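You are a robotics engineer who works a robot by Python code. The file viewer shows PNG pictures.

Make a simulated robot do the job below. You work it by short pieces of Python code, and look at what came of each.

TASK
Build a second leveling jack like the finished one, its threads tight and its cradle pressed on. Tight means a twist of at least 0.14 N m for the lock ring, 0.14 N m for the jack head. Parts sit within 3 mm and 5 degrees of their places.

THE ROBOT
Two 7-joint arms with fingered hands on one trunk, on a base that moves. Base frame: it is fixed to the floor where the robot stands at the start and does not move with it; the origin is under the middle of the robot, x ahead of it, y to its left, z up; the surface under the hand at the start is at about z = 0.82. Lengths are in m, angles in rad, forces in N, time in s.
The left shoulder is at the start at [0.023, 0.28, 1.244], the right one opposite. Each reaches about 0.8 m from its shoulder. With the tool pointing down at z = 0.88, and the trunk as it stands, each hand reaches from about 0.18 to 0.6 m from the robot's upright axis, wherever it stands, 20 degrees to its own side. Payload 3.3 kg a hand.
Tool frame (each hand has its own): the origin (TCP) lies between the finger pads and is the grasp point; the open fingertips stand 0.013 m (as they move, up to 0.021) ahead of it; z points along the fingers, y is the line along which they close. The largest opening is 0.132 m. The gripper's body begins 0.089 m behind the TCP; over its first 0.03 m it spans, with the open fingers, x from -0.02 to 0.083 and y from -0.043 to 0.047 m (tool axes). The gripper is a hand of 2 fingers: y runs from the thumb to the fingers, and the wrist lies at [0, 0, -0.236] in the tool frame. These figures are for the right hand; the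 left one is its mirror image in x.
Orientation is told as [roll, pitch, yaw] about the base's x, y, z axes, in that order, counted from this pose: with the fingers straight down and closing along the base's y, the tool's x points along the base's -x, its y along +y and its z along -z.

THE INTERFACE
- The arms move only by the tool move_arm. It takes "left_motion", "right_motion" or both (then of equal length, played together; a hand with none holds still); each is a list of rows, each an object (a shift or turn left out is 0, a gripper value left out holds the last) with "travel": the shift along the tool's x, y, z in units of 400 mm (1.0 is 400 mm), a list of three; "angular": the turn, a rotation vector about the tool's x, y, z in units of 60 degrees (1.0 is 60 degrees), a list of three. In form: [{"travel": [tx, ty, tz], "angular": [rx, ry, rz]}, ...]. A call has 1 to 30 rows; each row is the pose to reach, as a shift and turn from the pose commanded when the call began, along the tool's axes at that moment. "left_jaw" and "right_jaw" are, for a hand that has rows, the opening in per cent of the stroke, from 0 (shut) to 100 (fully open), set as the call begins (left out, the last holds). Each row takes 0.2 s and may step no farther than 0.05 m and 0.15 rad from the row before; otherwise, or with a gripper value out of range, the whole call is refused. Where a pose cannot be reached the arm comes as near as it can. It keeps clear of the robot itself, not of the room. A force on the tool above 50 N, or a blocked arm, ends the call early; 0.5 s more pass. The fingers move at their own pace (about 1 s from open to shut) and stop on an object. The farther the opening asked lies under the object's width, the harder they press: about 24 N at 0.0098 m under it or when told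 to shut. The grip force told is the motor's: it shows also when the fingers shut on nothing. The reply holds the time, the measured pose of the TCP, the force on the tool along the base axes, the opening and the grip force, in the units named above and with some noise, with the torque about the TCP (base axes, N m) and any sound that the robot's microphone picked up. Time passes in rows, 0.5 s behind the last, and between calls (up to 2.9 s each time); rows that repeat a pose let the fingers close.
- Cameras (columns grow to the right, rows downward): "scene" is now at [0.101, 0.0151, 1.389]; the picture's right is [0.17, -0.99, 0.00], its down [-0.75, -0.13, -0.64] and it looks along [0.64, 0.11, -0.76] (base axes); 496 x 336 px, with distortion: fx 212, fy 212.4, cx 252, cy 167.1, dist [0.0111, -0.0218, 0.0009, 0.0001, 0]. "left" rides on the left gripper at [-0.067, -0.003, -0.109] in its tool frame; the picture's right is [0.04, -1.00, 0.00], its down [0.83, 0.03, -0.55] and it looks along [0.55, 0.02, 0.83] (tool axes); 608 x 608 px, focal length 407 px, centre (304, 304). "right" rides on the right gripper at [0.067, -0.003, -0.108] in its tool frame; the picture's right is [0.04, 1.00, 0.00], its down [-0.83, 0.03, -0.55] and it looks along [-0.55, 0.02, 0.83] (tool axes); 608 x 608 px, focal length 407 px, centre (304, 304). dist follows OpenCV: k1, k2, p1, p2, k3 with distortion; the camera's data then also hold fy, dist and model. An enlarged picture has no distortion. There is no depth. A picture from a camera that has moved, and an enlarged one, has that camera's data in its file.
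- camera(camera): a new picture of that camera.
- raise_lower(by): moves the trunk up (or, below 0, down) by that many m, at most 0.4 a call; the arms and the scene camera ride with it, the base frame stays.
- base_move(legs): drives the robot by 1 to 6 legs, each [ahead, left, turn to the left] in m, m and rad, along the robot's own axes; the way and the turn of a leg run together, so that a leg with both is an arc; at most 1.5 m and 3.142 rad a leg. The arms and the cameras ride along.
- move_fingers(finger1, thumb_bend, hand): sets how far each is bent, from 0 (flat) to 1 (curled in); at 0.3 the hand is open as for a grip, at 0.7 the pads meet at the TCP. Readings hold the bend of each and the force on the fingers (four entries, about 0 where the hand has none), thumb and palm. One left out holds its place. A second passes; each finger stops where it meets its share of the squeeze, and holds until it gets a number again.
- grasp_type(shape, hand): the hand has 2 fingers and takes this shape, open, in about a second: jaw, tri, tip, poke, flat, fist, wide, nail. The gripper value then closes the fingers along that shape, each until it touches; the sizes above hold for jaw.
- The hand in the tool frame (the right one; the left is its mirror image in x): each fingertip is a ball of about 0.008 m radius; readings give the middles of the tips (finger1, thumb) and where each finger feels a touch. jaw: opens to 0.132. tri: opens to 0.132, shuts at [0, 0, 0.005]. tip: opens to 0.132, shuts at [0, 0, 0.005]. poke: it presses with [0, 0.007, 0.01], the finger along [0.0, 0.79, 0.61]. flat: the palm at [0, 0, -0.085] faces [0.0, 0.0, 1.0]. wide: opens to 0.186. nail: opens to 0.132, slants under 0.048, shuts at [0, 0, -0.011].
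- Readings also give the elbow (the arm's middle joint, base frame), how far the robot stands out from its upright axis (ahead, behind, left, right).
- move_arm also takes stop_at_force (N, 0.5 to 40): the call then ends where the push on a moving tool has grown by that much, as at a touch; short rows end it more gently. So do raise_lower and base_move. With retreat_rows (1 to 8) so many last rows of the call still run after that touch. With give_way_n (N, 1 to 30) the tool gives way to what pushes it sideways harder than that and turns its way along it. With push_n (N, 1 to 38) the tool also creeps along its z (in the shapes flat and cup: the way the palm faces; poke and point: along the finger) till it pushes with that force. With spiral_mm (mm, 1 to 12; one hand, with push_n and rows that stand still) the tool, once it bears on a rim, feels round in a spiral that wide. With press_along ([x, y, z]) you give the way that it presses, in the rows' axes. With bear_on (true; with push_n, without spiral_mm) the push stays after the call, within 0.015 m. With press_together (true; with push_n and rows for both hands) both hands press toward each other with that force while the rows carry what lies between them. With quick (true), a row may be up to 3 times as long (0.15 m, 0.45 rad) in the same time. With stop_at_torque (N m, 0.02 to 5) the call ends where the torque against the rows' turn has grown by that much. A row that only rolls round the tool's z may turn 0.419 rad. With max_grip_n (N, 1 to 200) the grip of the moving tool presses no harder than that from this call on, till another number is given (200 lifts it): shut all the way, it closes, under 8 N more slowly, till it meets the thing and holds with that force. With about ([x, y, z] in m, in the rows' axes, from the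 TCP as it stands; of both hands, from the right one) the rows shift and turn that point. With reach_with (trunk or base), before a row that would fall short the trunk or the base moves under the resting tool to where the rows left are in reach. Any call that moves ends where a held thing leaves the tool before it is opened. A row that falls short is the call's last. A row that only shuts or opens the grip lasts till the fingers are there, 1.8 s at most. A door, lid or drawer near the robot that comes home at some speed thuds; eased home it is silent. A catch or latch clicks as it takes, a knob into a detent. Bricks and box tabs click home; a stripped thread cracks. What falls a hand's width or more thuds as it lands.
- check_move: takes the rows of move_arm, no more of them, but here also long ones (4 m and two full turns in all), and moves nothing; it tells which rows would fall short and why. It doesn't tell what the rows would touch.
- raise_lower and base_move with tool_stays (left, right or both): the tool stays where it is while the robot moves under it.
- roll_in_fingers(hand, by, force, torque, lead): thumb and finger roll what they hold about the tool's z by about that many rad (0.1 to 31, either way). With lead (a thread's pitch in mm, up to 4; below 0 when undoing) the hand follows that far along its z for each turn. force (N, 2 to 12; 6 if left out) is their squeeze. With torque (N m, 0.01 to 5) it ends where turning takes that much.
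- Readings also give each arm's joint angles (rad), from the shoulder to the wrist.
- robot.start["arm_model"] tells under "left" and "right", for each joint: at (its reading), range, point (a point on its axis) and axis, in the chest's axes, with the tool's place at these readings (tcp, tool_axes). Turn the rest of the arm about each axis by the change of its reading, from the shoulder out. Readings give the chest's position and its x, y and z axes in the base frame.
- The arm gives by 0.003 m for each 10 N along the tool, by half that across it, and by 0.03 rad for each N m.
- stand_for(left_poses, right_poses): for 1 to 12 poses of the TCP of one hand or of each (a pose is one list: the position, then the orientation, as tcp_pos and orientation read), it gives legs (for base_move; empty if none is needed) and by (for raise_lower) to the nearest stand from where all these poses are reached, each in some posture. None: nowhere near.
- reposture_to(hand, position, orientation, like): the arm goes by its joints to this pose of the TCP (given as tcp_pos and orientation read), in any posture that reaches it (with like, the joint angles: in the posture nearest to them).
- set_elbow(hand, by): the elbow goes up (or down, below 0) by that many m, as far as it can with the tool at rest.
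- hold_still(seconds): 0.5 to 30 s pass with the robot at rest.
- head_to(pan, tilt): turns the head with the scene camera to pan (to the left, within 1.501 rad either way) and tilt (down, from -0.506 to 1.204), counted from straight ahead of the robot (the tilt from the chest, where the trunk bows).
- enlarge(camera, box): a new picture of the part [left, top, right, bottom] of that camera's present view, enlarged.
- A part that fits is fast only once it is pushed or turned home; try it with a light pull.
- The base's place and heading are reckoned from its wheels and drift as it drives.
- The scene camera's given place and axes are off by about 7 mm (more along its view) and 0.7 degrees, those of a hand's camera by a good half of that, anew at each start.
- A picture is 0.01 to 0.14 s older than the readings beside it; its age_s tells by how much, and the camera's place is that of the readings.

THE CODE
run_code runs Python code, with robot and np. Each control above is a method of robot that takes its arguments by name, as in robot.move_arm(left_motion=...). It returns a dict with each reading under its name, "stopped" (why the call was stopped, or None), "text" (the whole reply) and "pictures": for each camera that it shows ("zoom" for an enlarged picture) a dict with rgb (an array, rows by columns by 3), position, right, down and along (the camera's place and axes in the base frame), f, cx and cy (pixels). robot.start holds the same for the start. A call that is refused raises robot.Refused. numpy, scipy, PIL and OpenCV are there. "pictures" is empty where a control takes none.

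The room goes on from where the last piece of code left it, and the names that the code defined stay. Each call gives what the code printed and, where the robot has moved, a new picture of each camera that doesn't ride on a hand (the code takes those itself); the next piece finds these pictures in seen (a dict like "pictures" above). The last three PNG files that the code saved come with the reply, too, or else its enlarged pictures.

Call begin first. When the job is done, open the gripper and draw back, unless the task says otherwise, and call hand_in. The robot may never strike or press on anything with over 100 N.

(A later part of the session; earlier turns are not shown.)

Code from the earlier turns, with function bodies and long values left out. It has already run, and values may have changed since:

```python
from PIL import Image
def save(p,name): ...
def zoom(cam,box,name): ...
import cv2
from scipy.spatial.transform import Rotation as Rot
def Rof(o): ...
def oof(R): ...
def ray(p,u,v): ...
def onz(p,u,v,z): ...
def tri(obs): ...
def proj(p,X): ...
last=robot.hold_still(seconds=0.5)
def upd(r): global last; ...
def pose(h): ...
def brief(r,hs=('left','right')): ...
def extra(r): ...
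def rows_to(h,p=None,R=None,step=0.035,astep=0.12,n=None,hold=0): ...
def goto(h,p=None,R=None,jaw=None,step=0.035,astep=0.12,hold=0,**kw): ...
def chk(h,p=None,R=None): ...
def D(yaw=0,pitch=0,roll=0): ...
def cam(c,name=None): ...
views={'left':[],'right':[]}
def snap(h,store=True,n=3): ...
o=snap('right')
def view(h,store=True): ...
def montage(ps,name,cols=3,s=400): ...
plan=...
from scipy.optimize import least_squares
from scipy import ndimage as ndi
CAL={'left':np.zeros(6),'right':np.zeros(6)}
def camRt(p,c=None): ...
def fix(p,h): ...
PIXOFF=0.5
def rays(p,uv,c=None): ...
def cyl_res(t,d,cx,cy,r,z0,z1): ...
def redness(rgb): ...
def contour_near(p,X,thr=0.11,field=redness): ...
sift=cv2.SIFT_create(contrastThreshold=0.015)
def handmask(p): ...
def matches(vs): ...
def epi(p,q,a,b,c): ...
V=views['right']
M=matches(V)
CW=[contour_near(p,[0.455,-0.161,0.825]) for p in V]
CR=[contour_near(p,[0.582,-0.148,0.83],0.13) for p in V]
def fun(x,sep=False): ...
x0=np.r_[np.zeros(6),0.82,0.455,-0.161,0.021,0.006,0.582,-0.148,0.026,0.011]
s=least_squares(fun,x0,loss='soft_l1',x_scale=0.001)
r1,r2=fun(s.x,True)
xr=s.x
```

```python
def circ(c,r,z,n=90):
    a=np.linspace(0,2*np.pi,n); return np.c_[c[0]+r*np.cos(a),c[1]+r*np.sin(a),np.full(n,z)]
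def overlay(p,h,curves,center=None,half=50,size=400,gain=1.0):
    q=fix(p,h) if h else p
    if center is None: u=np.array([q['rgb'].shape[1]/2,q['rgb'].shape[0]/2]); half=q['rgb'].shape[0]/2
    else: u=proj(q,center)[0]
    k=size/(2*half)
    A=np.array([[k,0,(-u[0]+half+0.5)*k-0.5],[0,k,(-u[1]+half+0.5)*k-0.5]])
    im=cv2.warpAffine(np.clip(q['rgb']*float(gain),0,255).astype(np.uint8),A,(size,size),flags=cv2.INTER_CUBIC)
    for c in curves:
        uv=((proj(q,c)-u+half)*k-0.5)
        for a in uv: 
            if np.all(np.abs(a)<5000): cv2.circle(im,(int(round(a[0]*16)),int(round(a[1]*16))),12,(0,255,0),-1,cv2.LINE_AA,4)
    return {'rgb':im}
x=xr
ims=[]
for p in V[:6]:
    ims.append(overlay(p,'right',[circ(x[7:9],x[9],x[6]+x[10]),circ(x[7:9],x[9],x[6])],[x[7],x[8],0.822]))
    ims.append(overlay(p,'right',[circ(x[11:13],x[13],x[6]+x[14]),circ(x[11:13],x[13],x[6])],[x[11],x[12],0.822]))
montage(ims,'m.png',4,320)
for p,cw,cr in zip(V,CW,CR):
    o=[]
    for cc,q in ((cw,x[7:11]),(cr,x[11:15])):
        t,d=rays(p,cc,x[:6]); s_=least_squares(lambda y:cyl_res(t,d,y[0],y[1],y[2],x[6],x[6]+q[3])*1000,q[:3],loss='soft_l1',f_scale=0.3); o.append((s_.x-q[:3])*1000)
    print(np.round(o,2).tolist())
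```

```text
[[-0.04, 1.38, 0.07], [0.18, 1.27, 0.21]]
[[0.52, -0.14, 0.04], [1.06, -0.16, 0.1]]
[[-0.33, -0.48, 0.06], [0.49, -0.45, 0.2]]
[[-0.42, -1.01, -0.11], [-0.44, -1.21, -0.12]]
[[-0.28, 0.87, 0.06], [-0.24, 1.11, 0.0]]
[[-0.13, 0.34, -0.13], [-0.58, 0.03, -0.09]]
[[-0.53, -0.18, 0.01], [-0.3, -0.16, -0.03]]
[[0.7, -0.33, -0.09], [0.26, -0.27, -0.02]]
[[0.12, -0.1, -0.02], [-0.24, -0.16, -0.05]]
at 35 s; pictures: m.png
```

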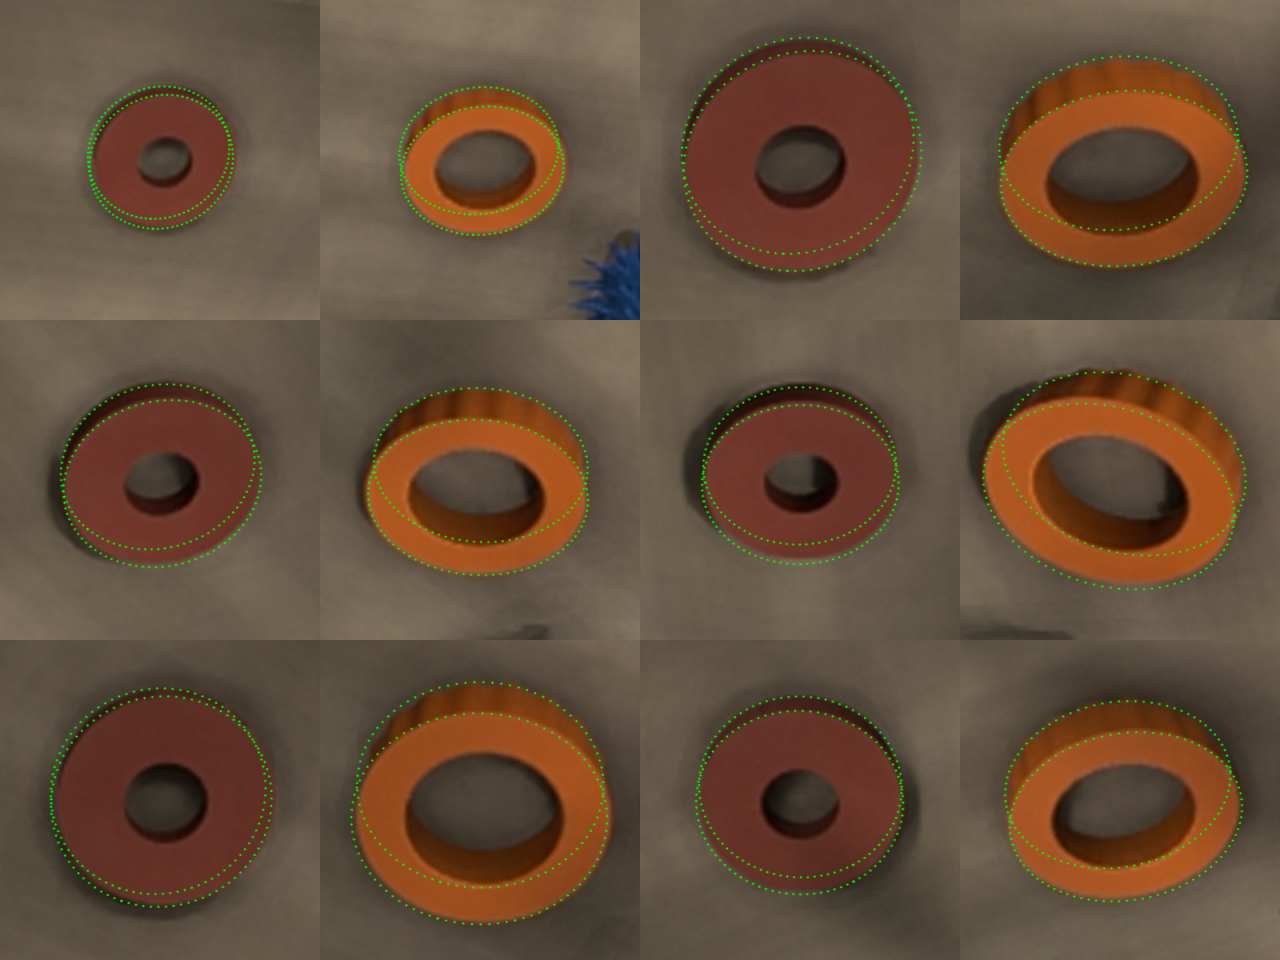

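```python
def blue(p):
    f=p['rgb'].astype(float); m=(f[...,2]>f[...,0]*1.8+8)&(f[...,1]>f[...,0]*1.25)
    l,n=ndi.label(m); s=ndi.sum(m,l,range(1,n+1)); return l==(np.argmax(s)+1)
use=[0,1,2,4,7,8]
B=[np.argwhere(blue(V[i]))[:,::-1][::7] for i in use]
def f2(y):
    o=[]
    for i,b in zip(use,B):
        t,d=rays(V[i],b,CAL['right']); a=t[:2]-y; dh=d[:,:2]/np.linalg.norm(d[:,:2],axis=1,keepdims=True)
        sd=a[0]*dh[:,1]-a[1]*dh[:,0]; o.append(np.median(sd))
        if y is yy: print(i,np.percentile(sd,[0.2,50,99.8]))
    return np.array(o)
yy=None
s=least_squares(f2,[0.595,-0.095]); yy=s.x; print(yy,f2(yy))
ims=[overlay(V[i],'right',[circ(yy,0.03,z) for z in (0.88,0.95,1.05,1.08)],size=608) for i in (0,2,7,3)]
montage(ims,'m.png',2,608)
```

```text
0 [-0.0267 -0.0018  0.0226]
1 [-0.0234  0.0036  0.0259]
2 [-0.0237  0.0002  0.0249]
4 [-0.0257 -0.0016  0.0237]
7 [-0.023  -0.0004  0.0235]
8 [-0.022  -0.0001  0.0212]
[ 0.5945 -0.0968] [-0.0018  0.0036  0.0002 -0.0016 -0.0004 -0.0001]
at 35 s; pictures: m.png
```

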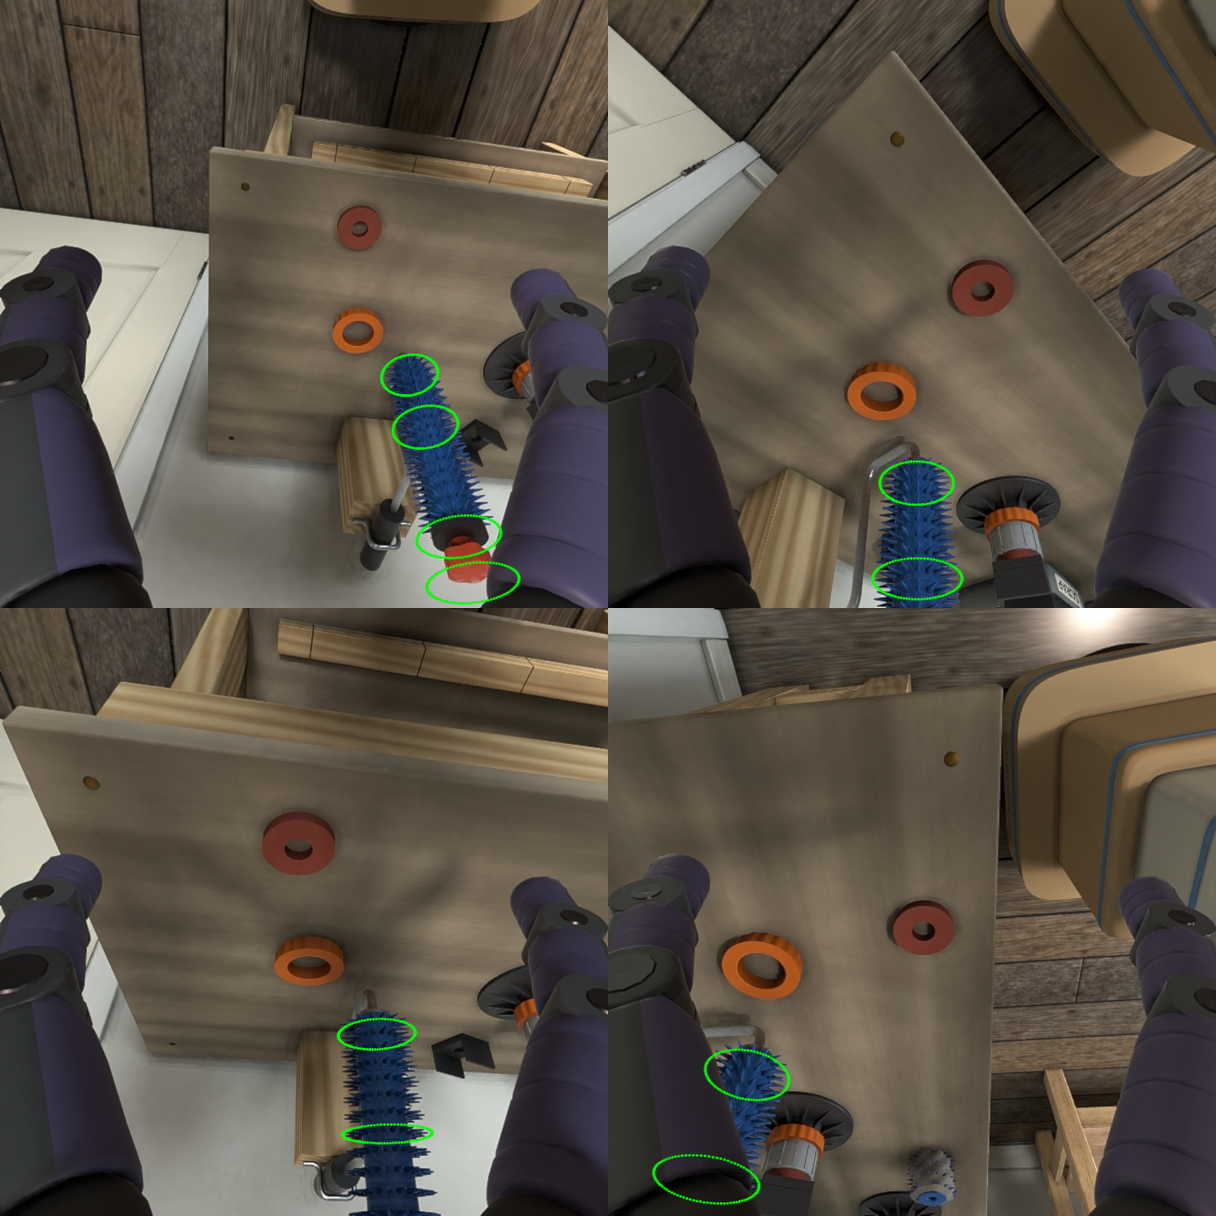

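```python
r=goto('right',[0.40,-0.10,1.08],D(0,-0.3))
r=goto('right',[0.42,0.0,1.10],D(0,-0.8)); brief(r,['right'])
def still(h,n=1,jaw=None,**kw):
    a={h+'_motion':[{'travel':[0,0,0]}]*n}
    if jaw is not None: a[h+'_jaw']=jaw
    return upd(robot.move_arm(**a,**kw))
ims=[]
for shape in ['jaw','tip','nail']:
    upd(robot.grasp_type(shape=shape,hand='right'))
    for j in [55,44,30]:
        r=still('right',3,j); print(shape,j,r['right_gripper_width'],r['right_fingertips'],r['right_bend'])
        sc=cam('scene'); u=proj(sc,np.array(r['right_tcp_pos']))[0]
        z=robot.enlarge(camera='scene',box=[int(u[0]-60),int(u[1]-25),int(u[0]+60),int(u[1]+95)])['pictures']['zoom']; ims.append(z)
montage(ims,'m.png',3,336)
```

```text
t 37.8 stopped: None
  right p [0.418, -0.0161, 1.0972] o [0.007, -0.711, -0.012] F [0.0, -0.6, -0.3] M [0.01, 0.0, -0.02] w 0.1319 g 0.0
jaw 55 0.0733 [[0.0002, 0.0447, 0.0043], [-0.0002, -0.0452, 0.0042]] [0.48, 0.48]
jaw 44 0.0576 [[0.0003, 0.0375, 0.0047], [0.0004, -0.0364, 0.0035]] [0.53, 0.52]
jaw 30 0.0379 [[0.0001, 0.0276, 0.0044], [-0.0004, -0.0273, 0.0052]] [0.58, 0.59]
tip 55 0.0721 [[0.0002, 0.044, 0.0047], [-0.0002, -0.0459, 0.0041]] [0.48, 0.48]
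tip 44 0.0574 [[-0.0001, 0.0374, 0.0046], [-0.0001, -0.0383, 0.0052]] [0.53, 0.53]
tip 30 0.0385 [[0.0, 0.0271, 0.0044], [-0.0007, -0.0273, 0.005]] [0.58, 0.58]
nail 55 0.072 [[-0.0002, 0.0406, 0.0051], [-0.0008, -0.0432, 0.0044]] [0.5, 0.49]
nail 44 0.0577 [[-0.0001, 0.0373, -0.0044], [0.0003, -0.0381, -0.0042]] [0.54, 0.4]
nail 30 0.0402 [[0.0008, 0.0282, -0.0109], [-0.0004, -0.0291, -0.0112]] [0.62, 0.46]
at 56 s; pictures: scene, m.png
```

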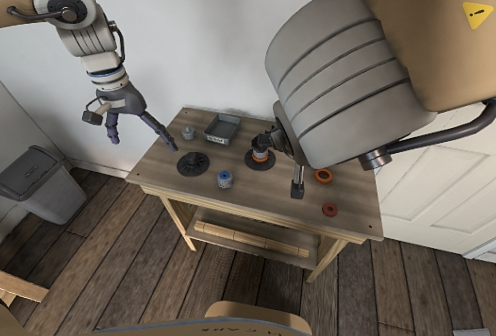

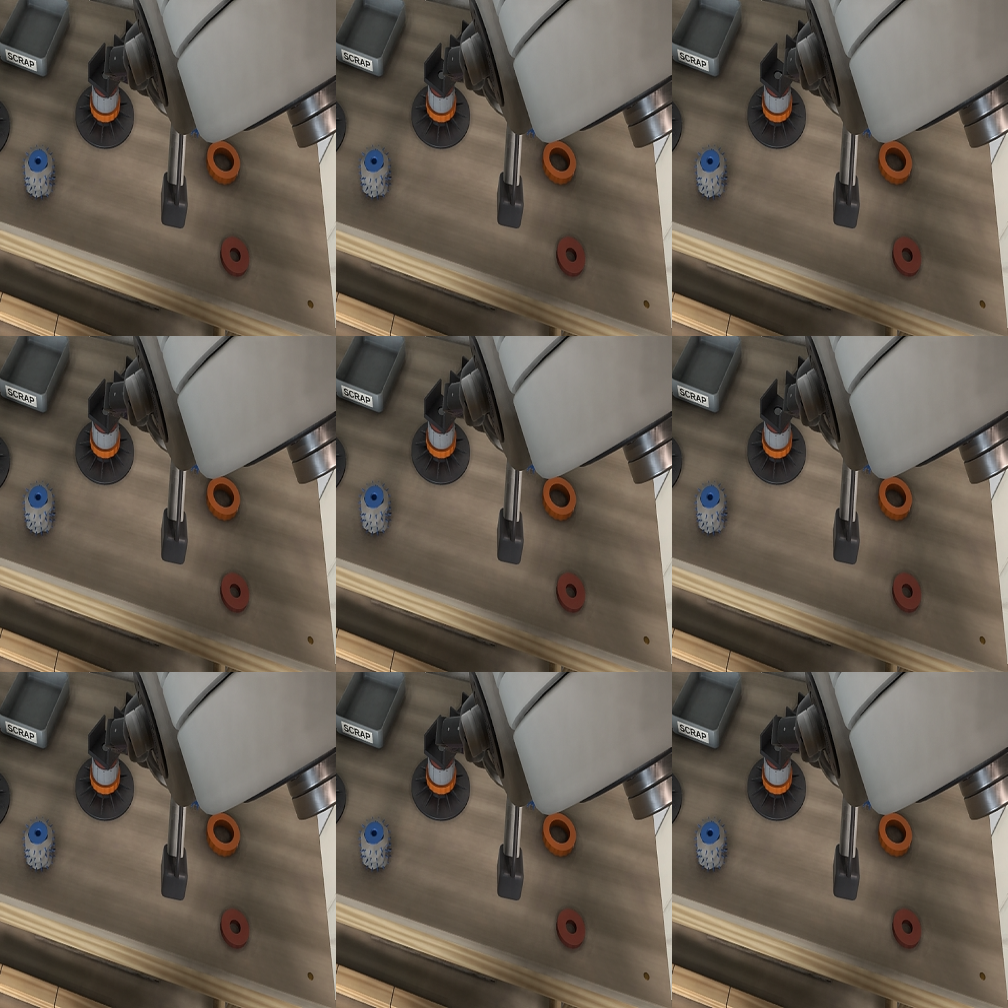

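```python
upd(robot.grasp_type(shape='jaw',hand='right'))
r=goto('right',[0.38,-0.22,1.05],D(0)); brief(r,['right'])
r=goto('left',[0.42,0.30,1.10],D(np.pi+0.6,0.0))
ims=[]
for shape in ['jaw','nail']:
    upd(robot.grasp_type(shape=shape,hand='left'))
    for j in [55,40,30]:
        r=still('left',3,j); print(shape,j,r['left_gripper_width'],r['left_fingertips'],r['left_bend'])
        sc=cam('scene'); u=proj(sc,np.array(r['left_tcp_pos']))[0]
        z=robot.enlarge(camera='scene',box=[int(u[0]-80),int(u[1]-85),int(u[0]+68),int(u[1]+15)])['pictures']['zoom']; ims.append(z['rgb'])
Image.fromarray(np.vstack([np.hstack(ims[:3]),np.hstack(ims[3:])])).save('m.png')
upd(robot.grasp_type(shape='jaw',hand='left'));
```

```text
t 59.1 stopped: None
  right p [0.3804, -0.2211, 1.0493] o [0.0, -0.004, 0.01] F [0.4, 0.5, -0.7] M [-0.02, -0.01, 0.0] w 0.132 g 0.0
jaw 55 0.0751 [[0.0004, 0.0437, 0.0067], [-0.0004, -0.0452, 0.0044]] [0.48, 0.46]
jaw 40 0.0526 [[0.0002, 0.0342, 0.0052], [0.0008, -0.0346, 0.0048]] [0.54, 0.54]
jaw 30 0.0387 [[-0.0004, 0.0269, 0.0042], [-0.0003, -0.028, 0.0042]] [0.58, 0.58]
nail 55 0.0721 [[-0.0001, 0.0436, 0.005], [0.0003, -0.0439, 0.005]] [0.48, 0.48]
nail 40 0.0532 [[0.0001, 0.0345, -0.0075], [-0.0007, -0.0344, -0.0081]] [0.57, 0.4]
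nail 30 0.0402 [[-0.0002, 0.0282, -0.0115], [-0.0003, -0.0287, -0.0112]] [0.62, 0.46]
at 73 s; pictures: scene, m.png
```

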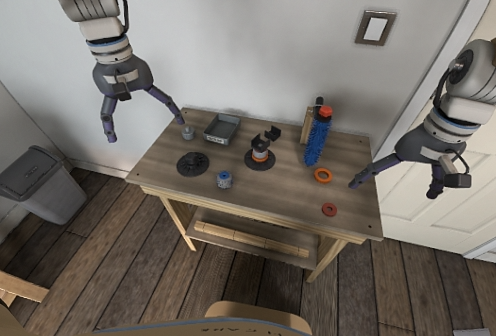

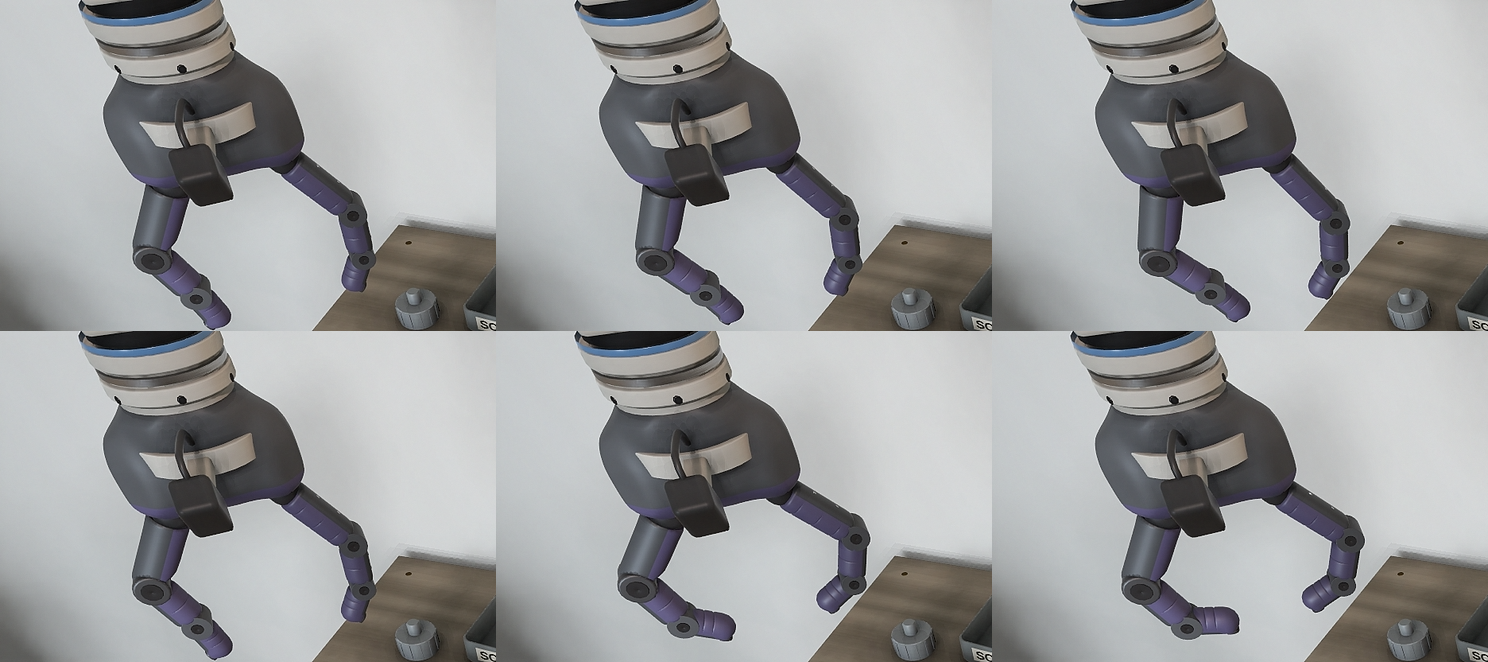

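```python
def rel(h,d=(0,0,0),w=(0,0,0),n=1,jaw=None,hold=0,**kw):
    """shift d and rotation vector w given in base axes, relative to the commanded pose"""
    _,Rc=pose(h); dt=Rc.T@np.array(d,float); wt=Rc.T@np.array(w,float)
    rows=[{'travel':(dt*k/n/0.4).tolist(),'angular':(wt*k/n/(np.pi/3)).tolist()} for k in range(1,n+1)]
    rows+=[rows[-1]]*hold
    a={h+'_motion':rows}
    if jaw is not None: a[h+'_jaw']=jaw
    return upd(robot.move_arm(**a,**kw))
def settle(h,p,R,it=2):
    for i in range(it):
        upd(robot.hold_still(seconds=0.5))
        p0,Rc=pose(h)
        if np.linalg.norm(p0-p)<0.0006 and np.linalg.norm(Rot.from_matrix(Rc.T@R).as_rotvec())<0.005: break
        goto(h,p,R,hold=1)
    return last
r=goto('right',[0.51,-0.245,0.90],D(0.9),jaw=55); brief(r,['right'])
r=goto('right',[0.51,-0.245,0.845],D(0.9)); brief(r,['right'])
r=rel('right',[0,0,-0.025],n=25,stop_at_force=2.5); brief(r,['right']); extra(r); print(r['right_fingertips'],r['right_finger forces'])
r=upd(robot.hold_still(seconds=1)); print(r['text'])
```

```text
t 75.2 stopped: None
  right p [0.5106, -0.2455, 0.901] o [-0.001, 0.004, 0.898] F [0.1, -0.2, 0.3] M [-0.02, 0.01, -0.02] w 0.0719 g 0.1
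t 76.9 stopped: None
  right p [0.5093, -0.2435, 0.845] o [0.0, -0.006, 0.896] F [0.6, -0.5, 0.1] M [-0.02, 0.0, 0.0] w 0.072 g 0.0
t 80.1 stopped: stopped in row 13 (right hand): the force on the tool changed by as much as was asked; the commanded pose now lies on the row's line, as far along as the tool got
  right p [0.5107, -0.2456, 0.8356] o [0.0, -0.006, 0.896] F [0.0, 0.2, 0.6] M [-0.02, 0.01, 0.05] w 0.0727 g 0.0
   > right joints allow a turn about the tool's z of: [3.665, -3.142]
   > stopped in row 13 (right hand): the force on the tool changed by as much as was asked; the commanded pose now lies on the row's line, as far along as the tool got
[[-0.0003, 0.044, 0.0053], [-0.0003, -0.0454, 0.004]] [0.0, 0.0, 0.1, 0.0, 0.0, 0.0]
clock: 81.1
left_tcp_pos: [0.4188, 0.3002, 1.1006]
left_orientation: [-0.001, 0.006, -2.538]
left_contact_force: [-0.4, -0.1, 0.0]
left_mean force: [-0.03, -0.1, -0.05]
left_moment: [-0.01, -0.01, -0.01]
left_gripper_width: 0.1315
left_gripper_force: 0.1
left_shape: jaw
left_bend: [0.3, 0.3]
left_finger forces: [0.1, 0.0, 0.0, 0.1, 0.0, 0.0]
left_fingertips: [[0.0005, 0.0732, 0.0045], [-0.0002, -0.0739, 0.0052]]
left_joint angles: [2.36, 0.508, -2.236, 1.62, -1.312, 0.637, 1.573]
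left_elbow: [0.226, 0.4001, 1.4181]
right_tcp_pos: [0.5103, -0.2455, 0.8353]
right_orientation: [0.0, -0.006, 0.896]
right_contact_force: [1.0, 0.3, 0.4]
right_mean force: [0.18, -0.22, 0.28]
right_moment: [0.01, 0.02, 0.0]
right_gripper_width: 0.0727
right_gripper_force: 0.1
right_shape: jaw
right_bend: [0.48, 0.47]
right_finger forces: [0.7, 0.1, 0.1, 0.0, 0.1, 0.0]
right_fingertips: [[-0.0003, 0.044, 0.0053], [-0.0003, -0.0454, 0.004]]
right_touch: [[0.0047, 0.0463, 0.0146], -]
right_joint angles: [1.553, 0.133, -2.255, 0.785, -1.011, 0.44, -0.103]
right_elbow: [0.3146, -0.297, 1.2202]
trunk travel left (down, up): [-0.527, 0.234]
robot x, y, heading: [0.0024, 0.0026, 0.003]
stands out: [0.574, 0.28, 0.478, 0.372]
chest position: [0.009, 0.0015, 1.2449]
chest axes: [[0.9998, 0.0, -0.0187], [0.0, 1.0, -0.0005], [0.0187, 0.0005, 0.9998]]
head pan, tilt: [0.168, 0.866]
at 81 s; pictures: scene
```

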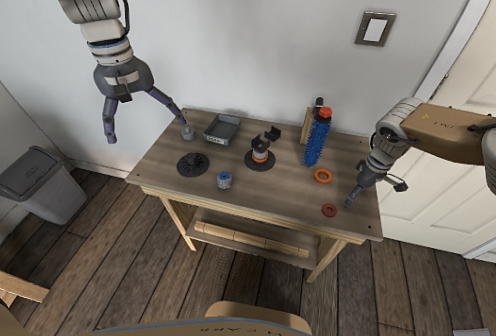

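```python
ts=[]
for i in range(4):
    r=upd(robot.hold_still(seconds=0.5)); ts.append(r.get('right_touch'))
print(ts)
ZT=0.821
s=least_squares(lambda x:np.r_[fun(x),(x[6]-ZT)/0.00001],xr,loss='soft_l1',x_scale=0.001); print(s.x,[np.median(abs(a)) for a in fun(s.x,True)])
CAL['right']=s.x[:6]; xr=s.x
r=rel('right',[0,0,0.05],n=3)
ringc=np.array([xr[11],xr[12]])
yaw=0.95; lean=0.45
Rl=Rot.from_euler('z',yaw).as_matrix()@D(0,-lean)
print(Rl)
tip=np.r_[ringc,ZT+0.0095]
pg=tip-0.005*Rl[:,2]
pre=pg-0.06*Rl[:,2]
print(pg,pre)
chk('right',pre,Rl); chk('right',pg,Rl)
```

```text
[[[0.0045, 0.0461, 0.0138], None], [[0.0049, 0.0462, 0.0146], None], [[0.0014, 0.0465, 0.0147], None], None]
[-0.0007 -0.0001  0.0037  0.0056 -0.0028 -0.0073  0.821   0.4519 -0.1634
  0.0222  0.0068  0.5789 -0.1504  0.0294  0.0112] [np.float64(1.0650646609289356), np.float64(0.7384245318581222)]
[[-0.5238 -0.8134  0.253 ]
 [-0.7324  0.5817  0.3538]
 [-0.435   0.     -0.9004]]
[ 0.5776 -0.1521  0.835 ] [ 0.5625 -0.1734  0.889 ]
every row is in reach
right fingertips at the last pose, as now bent (base frame): [[0.528, -0.146, 0.883], [0.6, -0.198, 0.884]]
every row is in reach
right fingertips at the last pose, as now bent (base frame): [[0.543, -0.125, 0.829], [0.615, -0.177, 0.829]]
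at 84 s; pictures: scene
```

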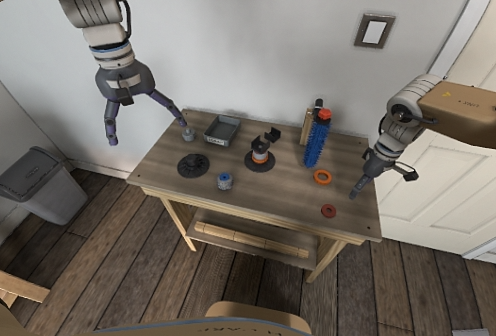

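```python
r=goto('right',[0.52,-0.23,0.89],Rl,jaw=57)
r=goto('right',pre,Rl,step=0.015); settle('right',pre,Rl); brief(last,['right'])
def fit_sil(h,ps,X,r0,z0,z1,thr=0.13,field=redness,free_r=True):
    cs=[contour_near(fix(p,h),X,thr,field) for p in ps]
    def f(y):
        return np.concatenate([cyl_res(*rays(p,c,CAL[h]),y[0],y[1],y[2] if free_r else r0,z0,z1) for p,c in zip(ps,cs) if c is not None])*1000
    s=least_squares(f,[X[0],X[1],r0],loss='soft_l1',f_scale=0.3); return s.x,np.median(abs(s.fun))
v=view('right',False); save(v,'right.png')
print(fit_sil('right',[v],np.r_[ringc,0.827],0.0294,ZT,ZT+0.0115))
```

```text
t 89.5 stopped: None
  right p [0.5616, -0.173, 0.89] o [0.0, -0.45, 0.95] F [1.0, 0.1, 0.1] M [-0.01, 0.01, 0.0] w 0.074 g 0.1
(array([ 0.5803, -0.1492,  0.029 ]), np.float64(0.21447623593626522))
at 90 s; pictures: scene, right.png
```

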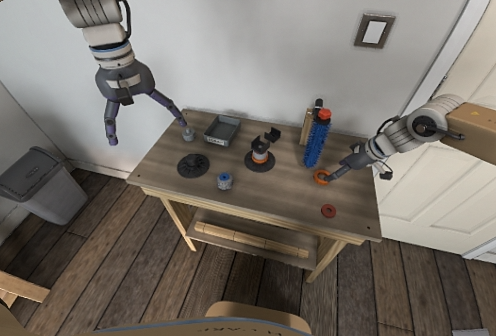

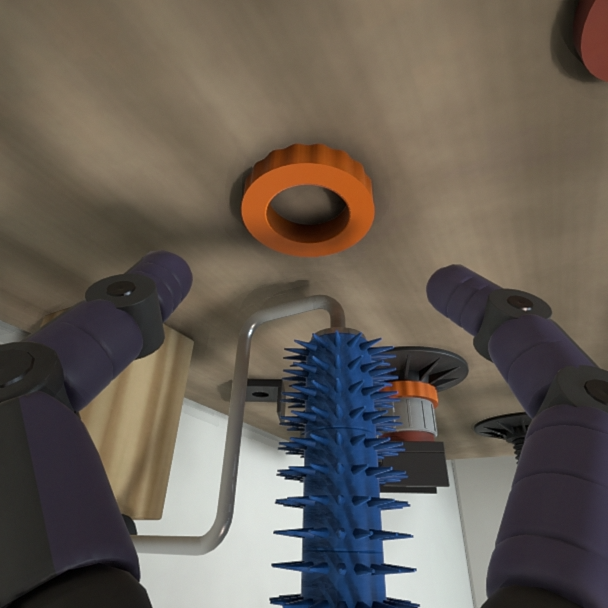

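```python
tip=np.r_[0.580,-0.1495,ZT+0.0105]; pg=tip-0.005*Rl[:,2]
r=goto('right',pg-0.015*Rl[:,2],Rl,step=0.012); brief(r,['right'])
r=goto('right',pg,Rl,step=0.003,stop_at_force=3); brief(r,['right'])
v=view('right',False); save(v,'right.png')
print(fit_sil('right',[v],np.r_[ringc,0.827],0.0294,ZT,ZT+0.0115)); print(last['right_fingertips'],last['right_finger forces'])
```

```text
t 91.4 stopped: None
  right p [0.5767, -0.1584, 0.8487] o [0.002, -0.45, 0.95] F [0.0, 0.5, 1.4] M [0.02, 0.02, -0.02] w 0.074 g 0.1
t 93.5 stopped: None
  right p [0.5785, -0.1506, 0.8372] o [0.0, -0.45, 0.95] F [-0.2, -0.2, -0.3] M [0.0, 0.02, 0.0] w 0.074 g 0.1
(array([ 0.5782, -0.1517,  0.0285]), np.float64(0.20518887865067156))
[[-0.0007, 0.0457, 0.0051], [-0.0007, -0.0463, 0.0032]] [0.0, 0.0, 0.0, 0.1, 0.1, 0.0]
at 94 s; pictures: scene, right.png
```

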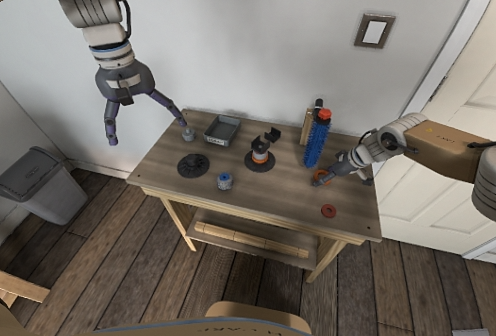

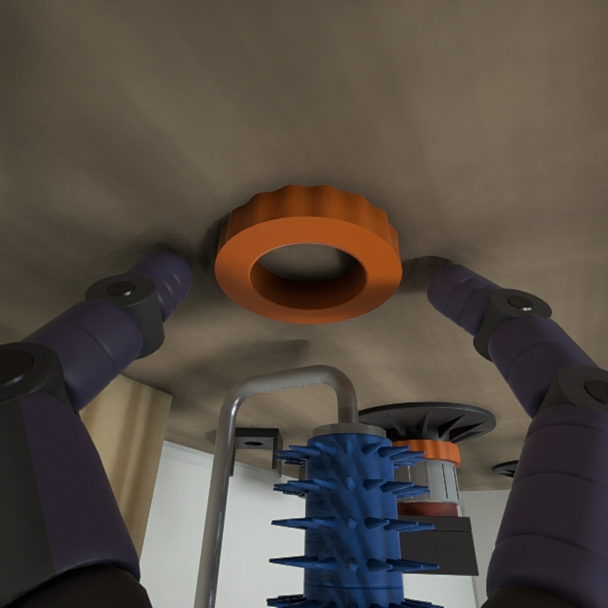

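```python
def tipcurves(p,h,r=0.008):
    out=[]; q=fix(p,h)
    for t in last[h+'_fingertips']:
        c=p['tcp']+p['R']@np.array(t); d=c-q['position']; d/=np.linalg.norm(d)
        a=np.cross(d,[0,0,1.]); a/=np.linalg.norm(a); b=np.cross(d,a); th=np.linspace(0,2*np.pi,40)[:,None]
        out.append(c+r*(np.cos(th)*a+np.sin(th)*b))
    return out
for z in (0.817,0.819,0.821): print(z,fit_sil('right',[v],np.r_[ringc,0.827],0.0294,z,z+0.012))
o=overlay(v,'right',tipcurves(v,'right'),v['tcp'],half=200,size=1000,gain=1.6); save(o,'m.png')
```

```text
0.817 (array([ 0.581 , -0.1474,  0.0299]), np.float64(0.21193635000596978))
0.819 (array([ 0.5794, -0.1497,  0.029 ]), np.float64(0.2035326948132271))
0.821 (array([ 0.5779, -0.1521,  0.0281]), np.float64(0.22463879067423537))
at 94 s; pictures: m.png
```

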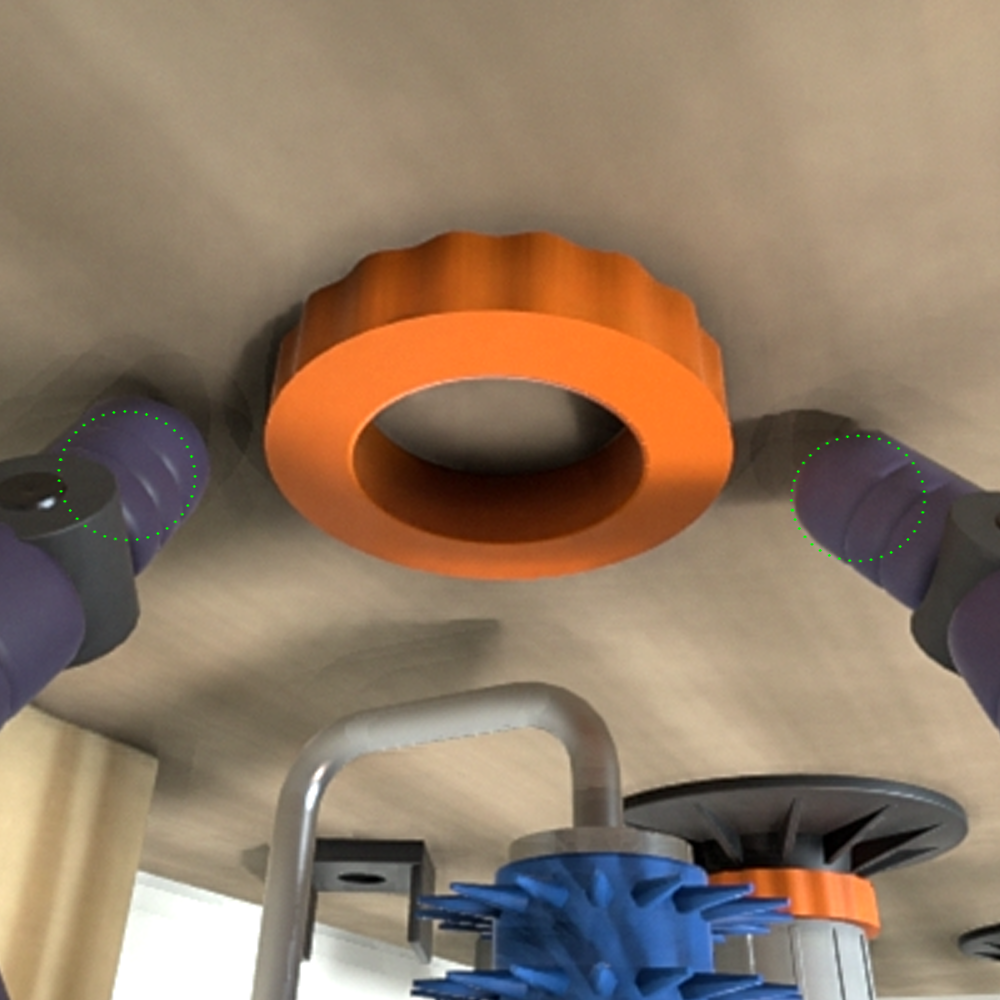

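```python
r=rel('right',[0,0,-0.008],n=12,stop_at_force=3); brief(r,['right']); print(r['right_fingertips'],r['right_finger forces'],r.get('right_touch'))
r=upd(robot.hold_still(seconds=1)); brief(r,['right']); print(r['right_mean force'],r['right_fingertips'],r['right_finger forces'],r.get('right_touch'))
```

```text
t 96.2 stopped: stopped in row 8 (right hand): the force on the tool changed by as much as was asked; the commanded pose now lies on the row's line, as far along as the tool got
  right p [0.5783, -0.1506, 0.8362] o [0.002, -0.45, 0.95] F [-0.5, -0.7, 0.7] M [0.06, 0.07, 0.0] w 0.0748 g 0.2
[[-0.0007, 0.0457, 0.0051], [-0.0007, -0.0463, 0.0032]] [1.3, 0.0, 0.0, 0.1, 0.0, 0.0] [[0.0044, 0.0471, 0.0152], None]
t 97.2 stopped: None
  right p [0.5783, -0.1502, 0.8344] o [0.004, -0.45, 0.946] F [0.4, 1.9, 3.3] M [0.07, 0.08, -0.06] w 0.075 g 0.1
[0.3, 0.35, 2.16] [[-0.0007, 0.0457, 0.0051], [-0.0007, -0.0463, 0.0032]] [2.4, 0.0, 0.0, 0.0, 0.0, 0.1] [[0.0048, 0.0477, 0.015], None]
at 97 s; pictures: scene
```

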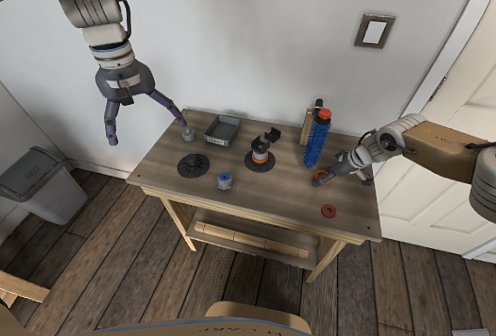

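```python
def fing(h):
    r=last; print('  ',h,'w',r[h+'_gripper_width'],'g',r[h+'_gripper_force'],'tips',r[h+'_fingertips'],'ff',r[h+'_finger forces'],'touch',r.get(h+'_touch'),'meanF',r.get(h+'_mean force'))
r=still('right',5,jaw=0,max_grip_n=10); brief(r,['right']); fing('right'); extra(r)
v=view('right',False); fing('right')
o=overlay(v,'right',[],v['tcp'],half=200,size=800,gain=1.4); save(o,'m.png')
```

```text
t 98.9 stopped: None
  right p [0.5781, -0.1503, 0.8343] o [0.0, -0.451, 0.947] F [-1.4, -0.1, 2.3] M [0.02, 0.05, -0.02] w 0.0514 g 9.9
   right w 0.0514 g 9.9 tips [[-0.0004, 0.0376, 0.0054], [-0.0005, -0.0311, 0.005]] ff [9.8, 0.0, 0.1, 0.0, 8.8, 0.0] touch [[-0.0006, 0.0328, 0.0067], [0.0013, -0.0255, 0.005]] meanF [-0.04, 0.14, 2.91]
   > left_mean force: [-0.13, -0.21, -0.05]
   > right_mean force: [-0.04, 0.14, 2.91]
   > right_touch: [[-0.0006, 0.0328, 0.0067], [0.0013, -0.0255, 0.005]]
   > right joints allow a turn about the tool's z of: [3.665, -3.316]
   right w 0.0512 g 9.6 tips [[-0.0004, 0.0376, 0.0054], [-0.0005, -0.0311, 0.005]] ff [10.4, 0.0, 0.0, 0.1, 9.5, 0.0] touch [[-0.0003, 0.0318, 0.006], [0.001, -0.026, 0.0053]] meanF [-0.37, -0.03, 1.79]
at 99 s; pictures: scene, m.png
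```

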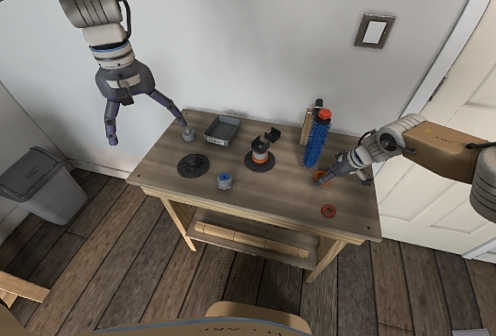

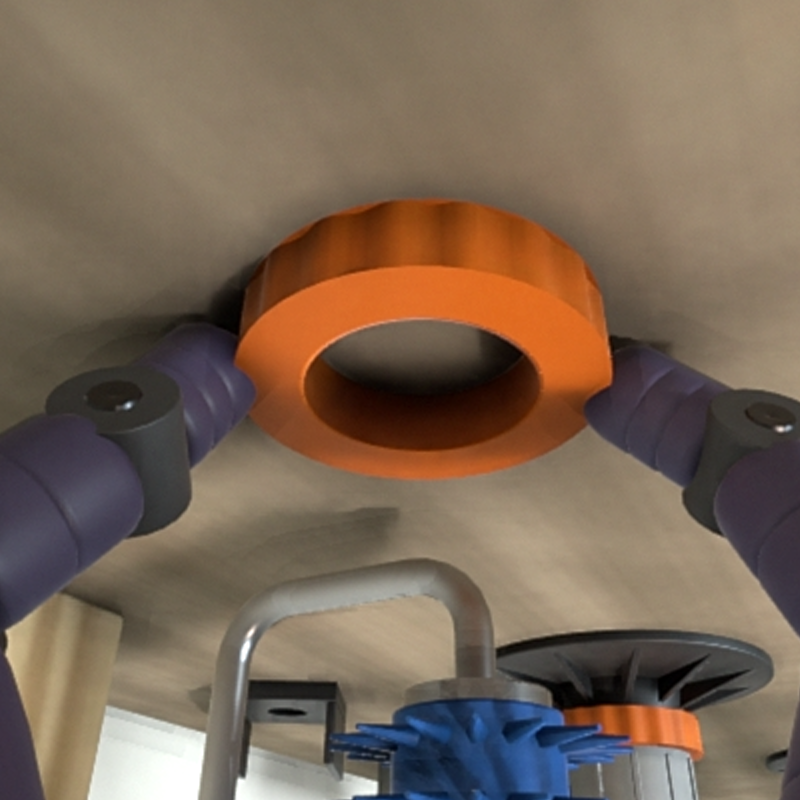

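```python
r=rel('right',[0,0,0.008],n=4); brief(r,['right']); fing('right')
v=view('right',False); fing('right')
o=overlay(v,'right',[],v['tcp'],half=200,size=800,gain=1.4); save(o,'m.png')
```

```text
t 100.5 stopped: None
  right p [0.578, -0.1505, 0.8422] o [0.0, -0.45, 0.951] F [-0.3, -0.4, 0.3] M [-0.01, 0.02, 0.01] w 0.0512 g 10.2
   right w 0.0512 g 10.2 tips [[-0.0004, 0.0376, 0.0054], [-0.0005, -0.0311, 0.005]] ff [9.2, 0.1, 0.1, 0.1, 9.2, 0.1] touch [[-0.0014, 0.0311, 0.005], [0.0012, -0.0253, 0.0036]] meanF None
   right w 0.0512 g 10.1 tips [[-0.0004, 0.0376, 0.0054], [-0.0005, -0.0311, 0.005]] ff [9.2, 0.0, 0.0, 0.0, 9.1, 0.0] touch [[-0.0012, 0.0324, 0.0052], [0.0016, -0.0252, 0.0038]] meanF [-0.14, -0.15, -0.58]
at 101 s; pictures: scene, m.png
```

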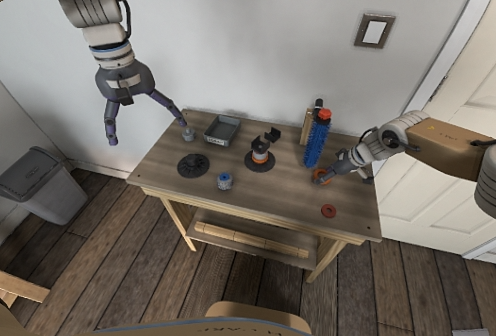

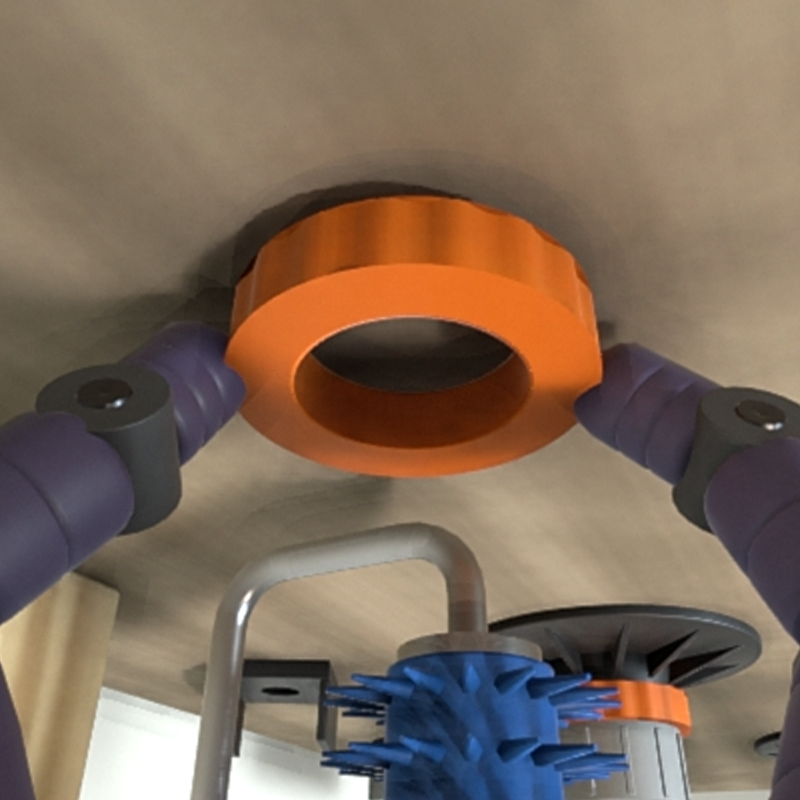

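```python
p0,_=pose('right')
r=goto('right',[0.515,-0.235,0.843],Rl,step=0.012); brief(r,['right'])
r=rel('right',[0,0,-0.011],n=14,stop_at_force=2.5); brief(r,['right']); fing('right')
r=rel('right',[0,0,0.0005],n=1)
r=still('right',4,jaw=57); brief(r,['right']); fing('right')
r=rel('right',[0,0,0.05],n=4)
v=view('right',False); save(v,'right.png')
print(fit_sil('right',[v],[0.517,-0.232,0.827],0.0294,0.8195,0.8315))
```

```text
t 103.9 stopped: None
  right p [0.5133, -0.2357, 0.8443] o [0.006, -0.445, 0.945] F [-0.4, 0.1, -0.4] M [0.0, 0.03, -0.02] w 0.0512 g 9.8
t 107.2 stopped: stopped in row 14 (right hand): the force on the tool changed by as much as was asked; the commanded pose now lies on the row's line, as far along as the tool got
  right p [0.5151, -0.2347, 0.8353] o [0.004, -0.445, 0.945] F [0.4, 0.2, 1.8] M [-0.01, -0.04, -0.05] w 0.0512 g 10.4
   right w 0.0512 g 10.4 tips [[-0.0004, 0.0376, 0.0054], [-0.0005, -0.0311, 0.005]] ff [9.5, 0.0, 0.0, 0.1, 10.1, 0.0] touch [[-0.0005, 0.0324, 0.0058], [0.0015, -0.0258, 0.0046]] meanF None
t 109.3 stopped: None
  right p [0.5151, -0.235, 0.8357] o [0.006, -0.445, 0.945] F [1.2, -0.1, -0.3] M [-0.03, 0.04, 0.03] w 0.077 g 0.0
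   right w 0.077 g 0.0 tips [[0.0004, 0.0463, 0.0044], [-0.0005, -0.0463, 0.005]] ff [0.1, 0.0, 0.0, 0.0, 0.1, 0.1] touch None meanF [0.06, 0.01, -0.03]
(array([ 0.5146, -0.232 ,  0.0291]), np.float64(0.2525832569720381))
at 111 s; pictures: scene, right.png
```

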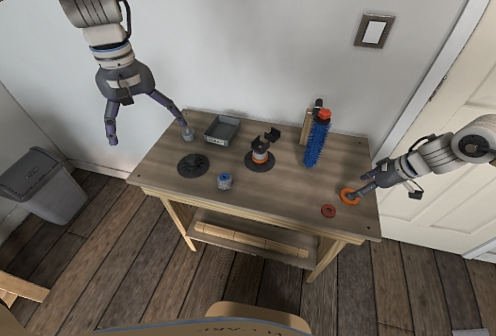

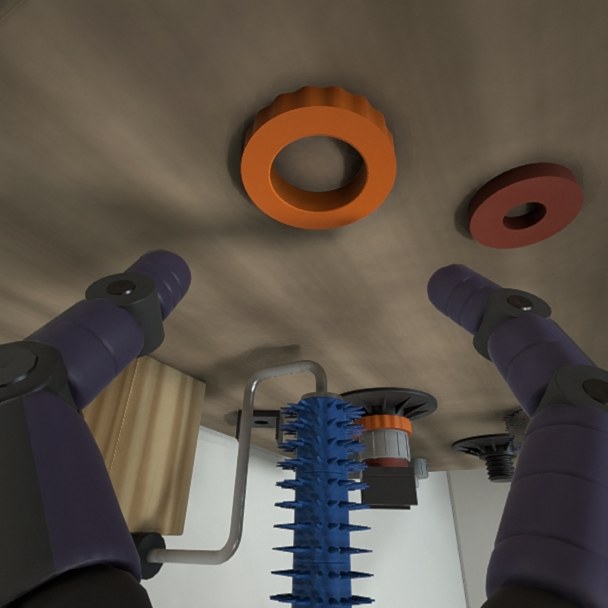

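```python
views['right'].append(v); 
rc=np.array([0.5146,-0.232])
r=goto('right',np.r_[rc,0.885],D(0.95))
V2=[]
for yaw,z in [(0.95,0.885),(1.9,0.87),(2.8,0.885),(1.4,0.86),(0.0,0.86),(-0.9,0.885),(-1.6,0.87)]:
    r=goto('right',np.r_[rc,z],D(yaw)); v=view('right',False); V2.append(v)
    print(yaw,v['tcp'],oof(v['R']),last['right_joint angles'][6],fit_sil('right',[v],np.r_[rc,0.827],0.0294,0.8195,0.8315))
```

```text
0.95 [ 0.5155 -0.2307  0.8848] [0.001 0.002 0.949] -0.269 (array([ 0.5129, -0.2306,  0.0294]), np.float64(0.2272669413694653))
1.9 [ 0.5123 -0.2329  0.8705] [ 0.004 -0.001  1.901] -1.089 (array([ 0.5129, -0.2323,  0.029 ]), np.float64(0.19922253744082685))
2.8 [ 0.5166 -0.2317  0.8858] [0.001 0.002 2.796] -1.986 (array([ 0.5135, -0.2321,  0.0293]), np.float64(0.14617628329962468))
1.4 [ 0.5155 -0.2338  0.86  ] [0.004 0.    1.401] -0.834 (array([ 0.5123, -0.2306,  0.0292]), np.float64(0.2390685332967959))
0.0 [ 0.5129 -0.232   0.8593] [-0.002 -0.007  0.003] 0.532 (array([ 0.5145, -0.2309,  0.0294]), np.float64(0.09986652537952341))
-0.9 [ 0.5139 -0.2301  0.8855] [-0.002  0.004 -0.902] 1.501 (array([ 0.5141, -0.2333,  0.0295]), np.float64(0.197832731184764))
-1.6 [ 0.5161 -0.2339  0.8693] [ 0.     0.    -1.605] 2.143 (array([ 0.514 , -0.2329,  0.0293]), np.float64(0.2869433597429416))
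at 133 s; pictures: scene
```

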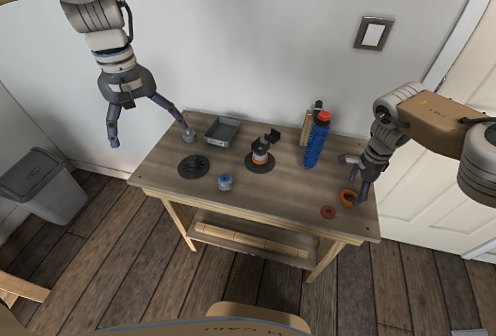

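```python
V2=V2+[views['right'][-1]]
C2=[contour_near(fix(p,'right'),np.r_[rc,0.827],0.13) for p in V2]
def fun2(x,sep=False):
    r1,r2=fun(x[:15],True)
    r3=np.concatenate([cyl_res(*rays(p,c,x[:6]),x[15],x[16],x[13],x[6],x[6]+x[14])/0.0003 for p,c in zip(V2,C2)])
    return (r1,r2,r3) if sep else np.r_[r1,r2,r3,(x[6]-0.8198)/0.00005]
s=least_squares(fun2,np.r_[xr,rc],loss='soft_l1',x_scale=0.001); print(s.x,[np.median(abs(a)) for a in fun2(s.x,True)])
CAL['right']=s.x[:6]; xr2=s.x; ZT=0.8198
for p in V2: 
    y,e=fit_sil('right',[p],np.r_[rc,0.827],0.0294,ZT,ZT+0.0118); d=np.r_[y[:2]-xr2[15:17],0]; print(np.round(d[:2]*1000,2),np.round((p['R'].T@d)[:2]*1000,2),round(y[2]*1000,2))
# tool pose derived from the camera pose: is it steadier than the reading?
for p in V+V2:
    Rc,t=camRt(p); print(np.round(p['R'].T@(t-p['tcp'])*1000,1),np.round(Rot.from_matrix(p['R'].T@Rc).as_rotvec(),4))
```

```text
[-0.0012 -0.0014  0.004   0.0047 -0.002  -0.0075  0.8189  0.4518 -0.1636
  0.0223  0.0072  0.5793 -0.1505  0.0293  0.0117  0.5136 -0.232 ] [np.float64(1.0722561500128975), np.float64(0.7095916905857933), np.float64(1.8860851261116285)]
[-1.    0.15] [0.46 0.9 ] 29.2
[ 0.18 -1.31] [1.3  0.25] 28.81
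[ 1.28 -0.02] [ 1.21 -0.41] 29.1
[-0.95  0.1 ] [0.06 0.95] 28.96
[-0.36  0.69] [0.36 0.69] 29.2
[-0.6  -0.55] [-0.06 -0.81] 29.35
[-0.    0.38] [ 0.38 -0.01] 29.06
[ 0.66 -1.41] [ 0.69 -1.36] 28.79
[  67.8   -1.7 -108.9] [-0.4647 -0.4485  1.4828]
[  66.4   -2.7 -110.5] [-0.4663 -0.4449  1.4836]
[  69.1   -3.1 -109.8] [-0.4659 -0.4503  1.4806]
[  66.6   -3.5 -109.2] [-0.4666 -0.4451  1.4842]
[  66.1   -2.8 -109.2] [-0.467  -0.4451  1.4825]
[  66.3   -1.1 -107.7] [-0.4639 -0.4464  1.4839]
[  66.8   -2.5 -109.6] [-0.4676 -0.4495  1.4809]
[  65.4   -4.1 -108.2] [-0.4665 -0.4454  1.4848]
[  67.3   -4.5 -108.8] [-0.4652 -0.4454  1.4828]
[  67.1   -3.7 -108.4] [-0.4653 -0.4469  1.4818]
[  67.4   -2.3 -110.5] [-0.4649 -0.4466  1.4813]
[  67.9   -3.4 -108.7] [-0.4663 -0.4475  1.4829]
[  67.6   -2.4 -109.2] [-0.4647 -0.4494  1.4824]
[  65.6   -0.8 -108.7] [-0.4633 -0.4477  1.4813]
[  66.9   -1.6 -109.9] [-0.4681 -0.4451  1.4829]
[  66.2   -3.6 -110.3] [-0.4644 -0.4488  1.4832]
[  68.1   -3.3 -110. ] [-0.466 -0.448  1.482]
[  67.1   -3.7 -108.4] [-0.4653 -0.4469  1.4818]
at 133 s; pictures: none, as the robot has not moved
```

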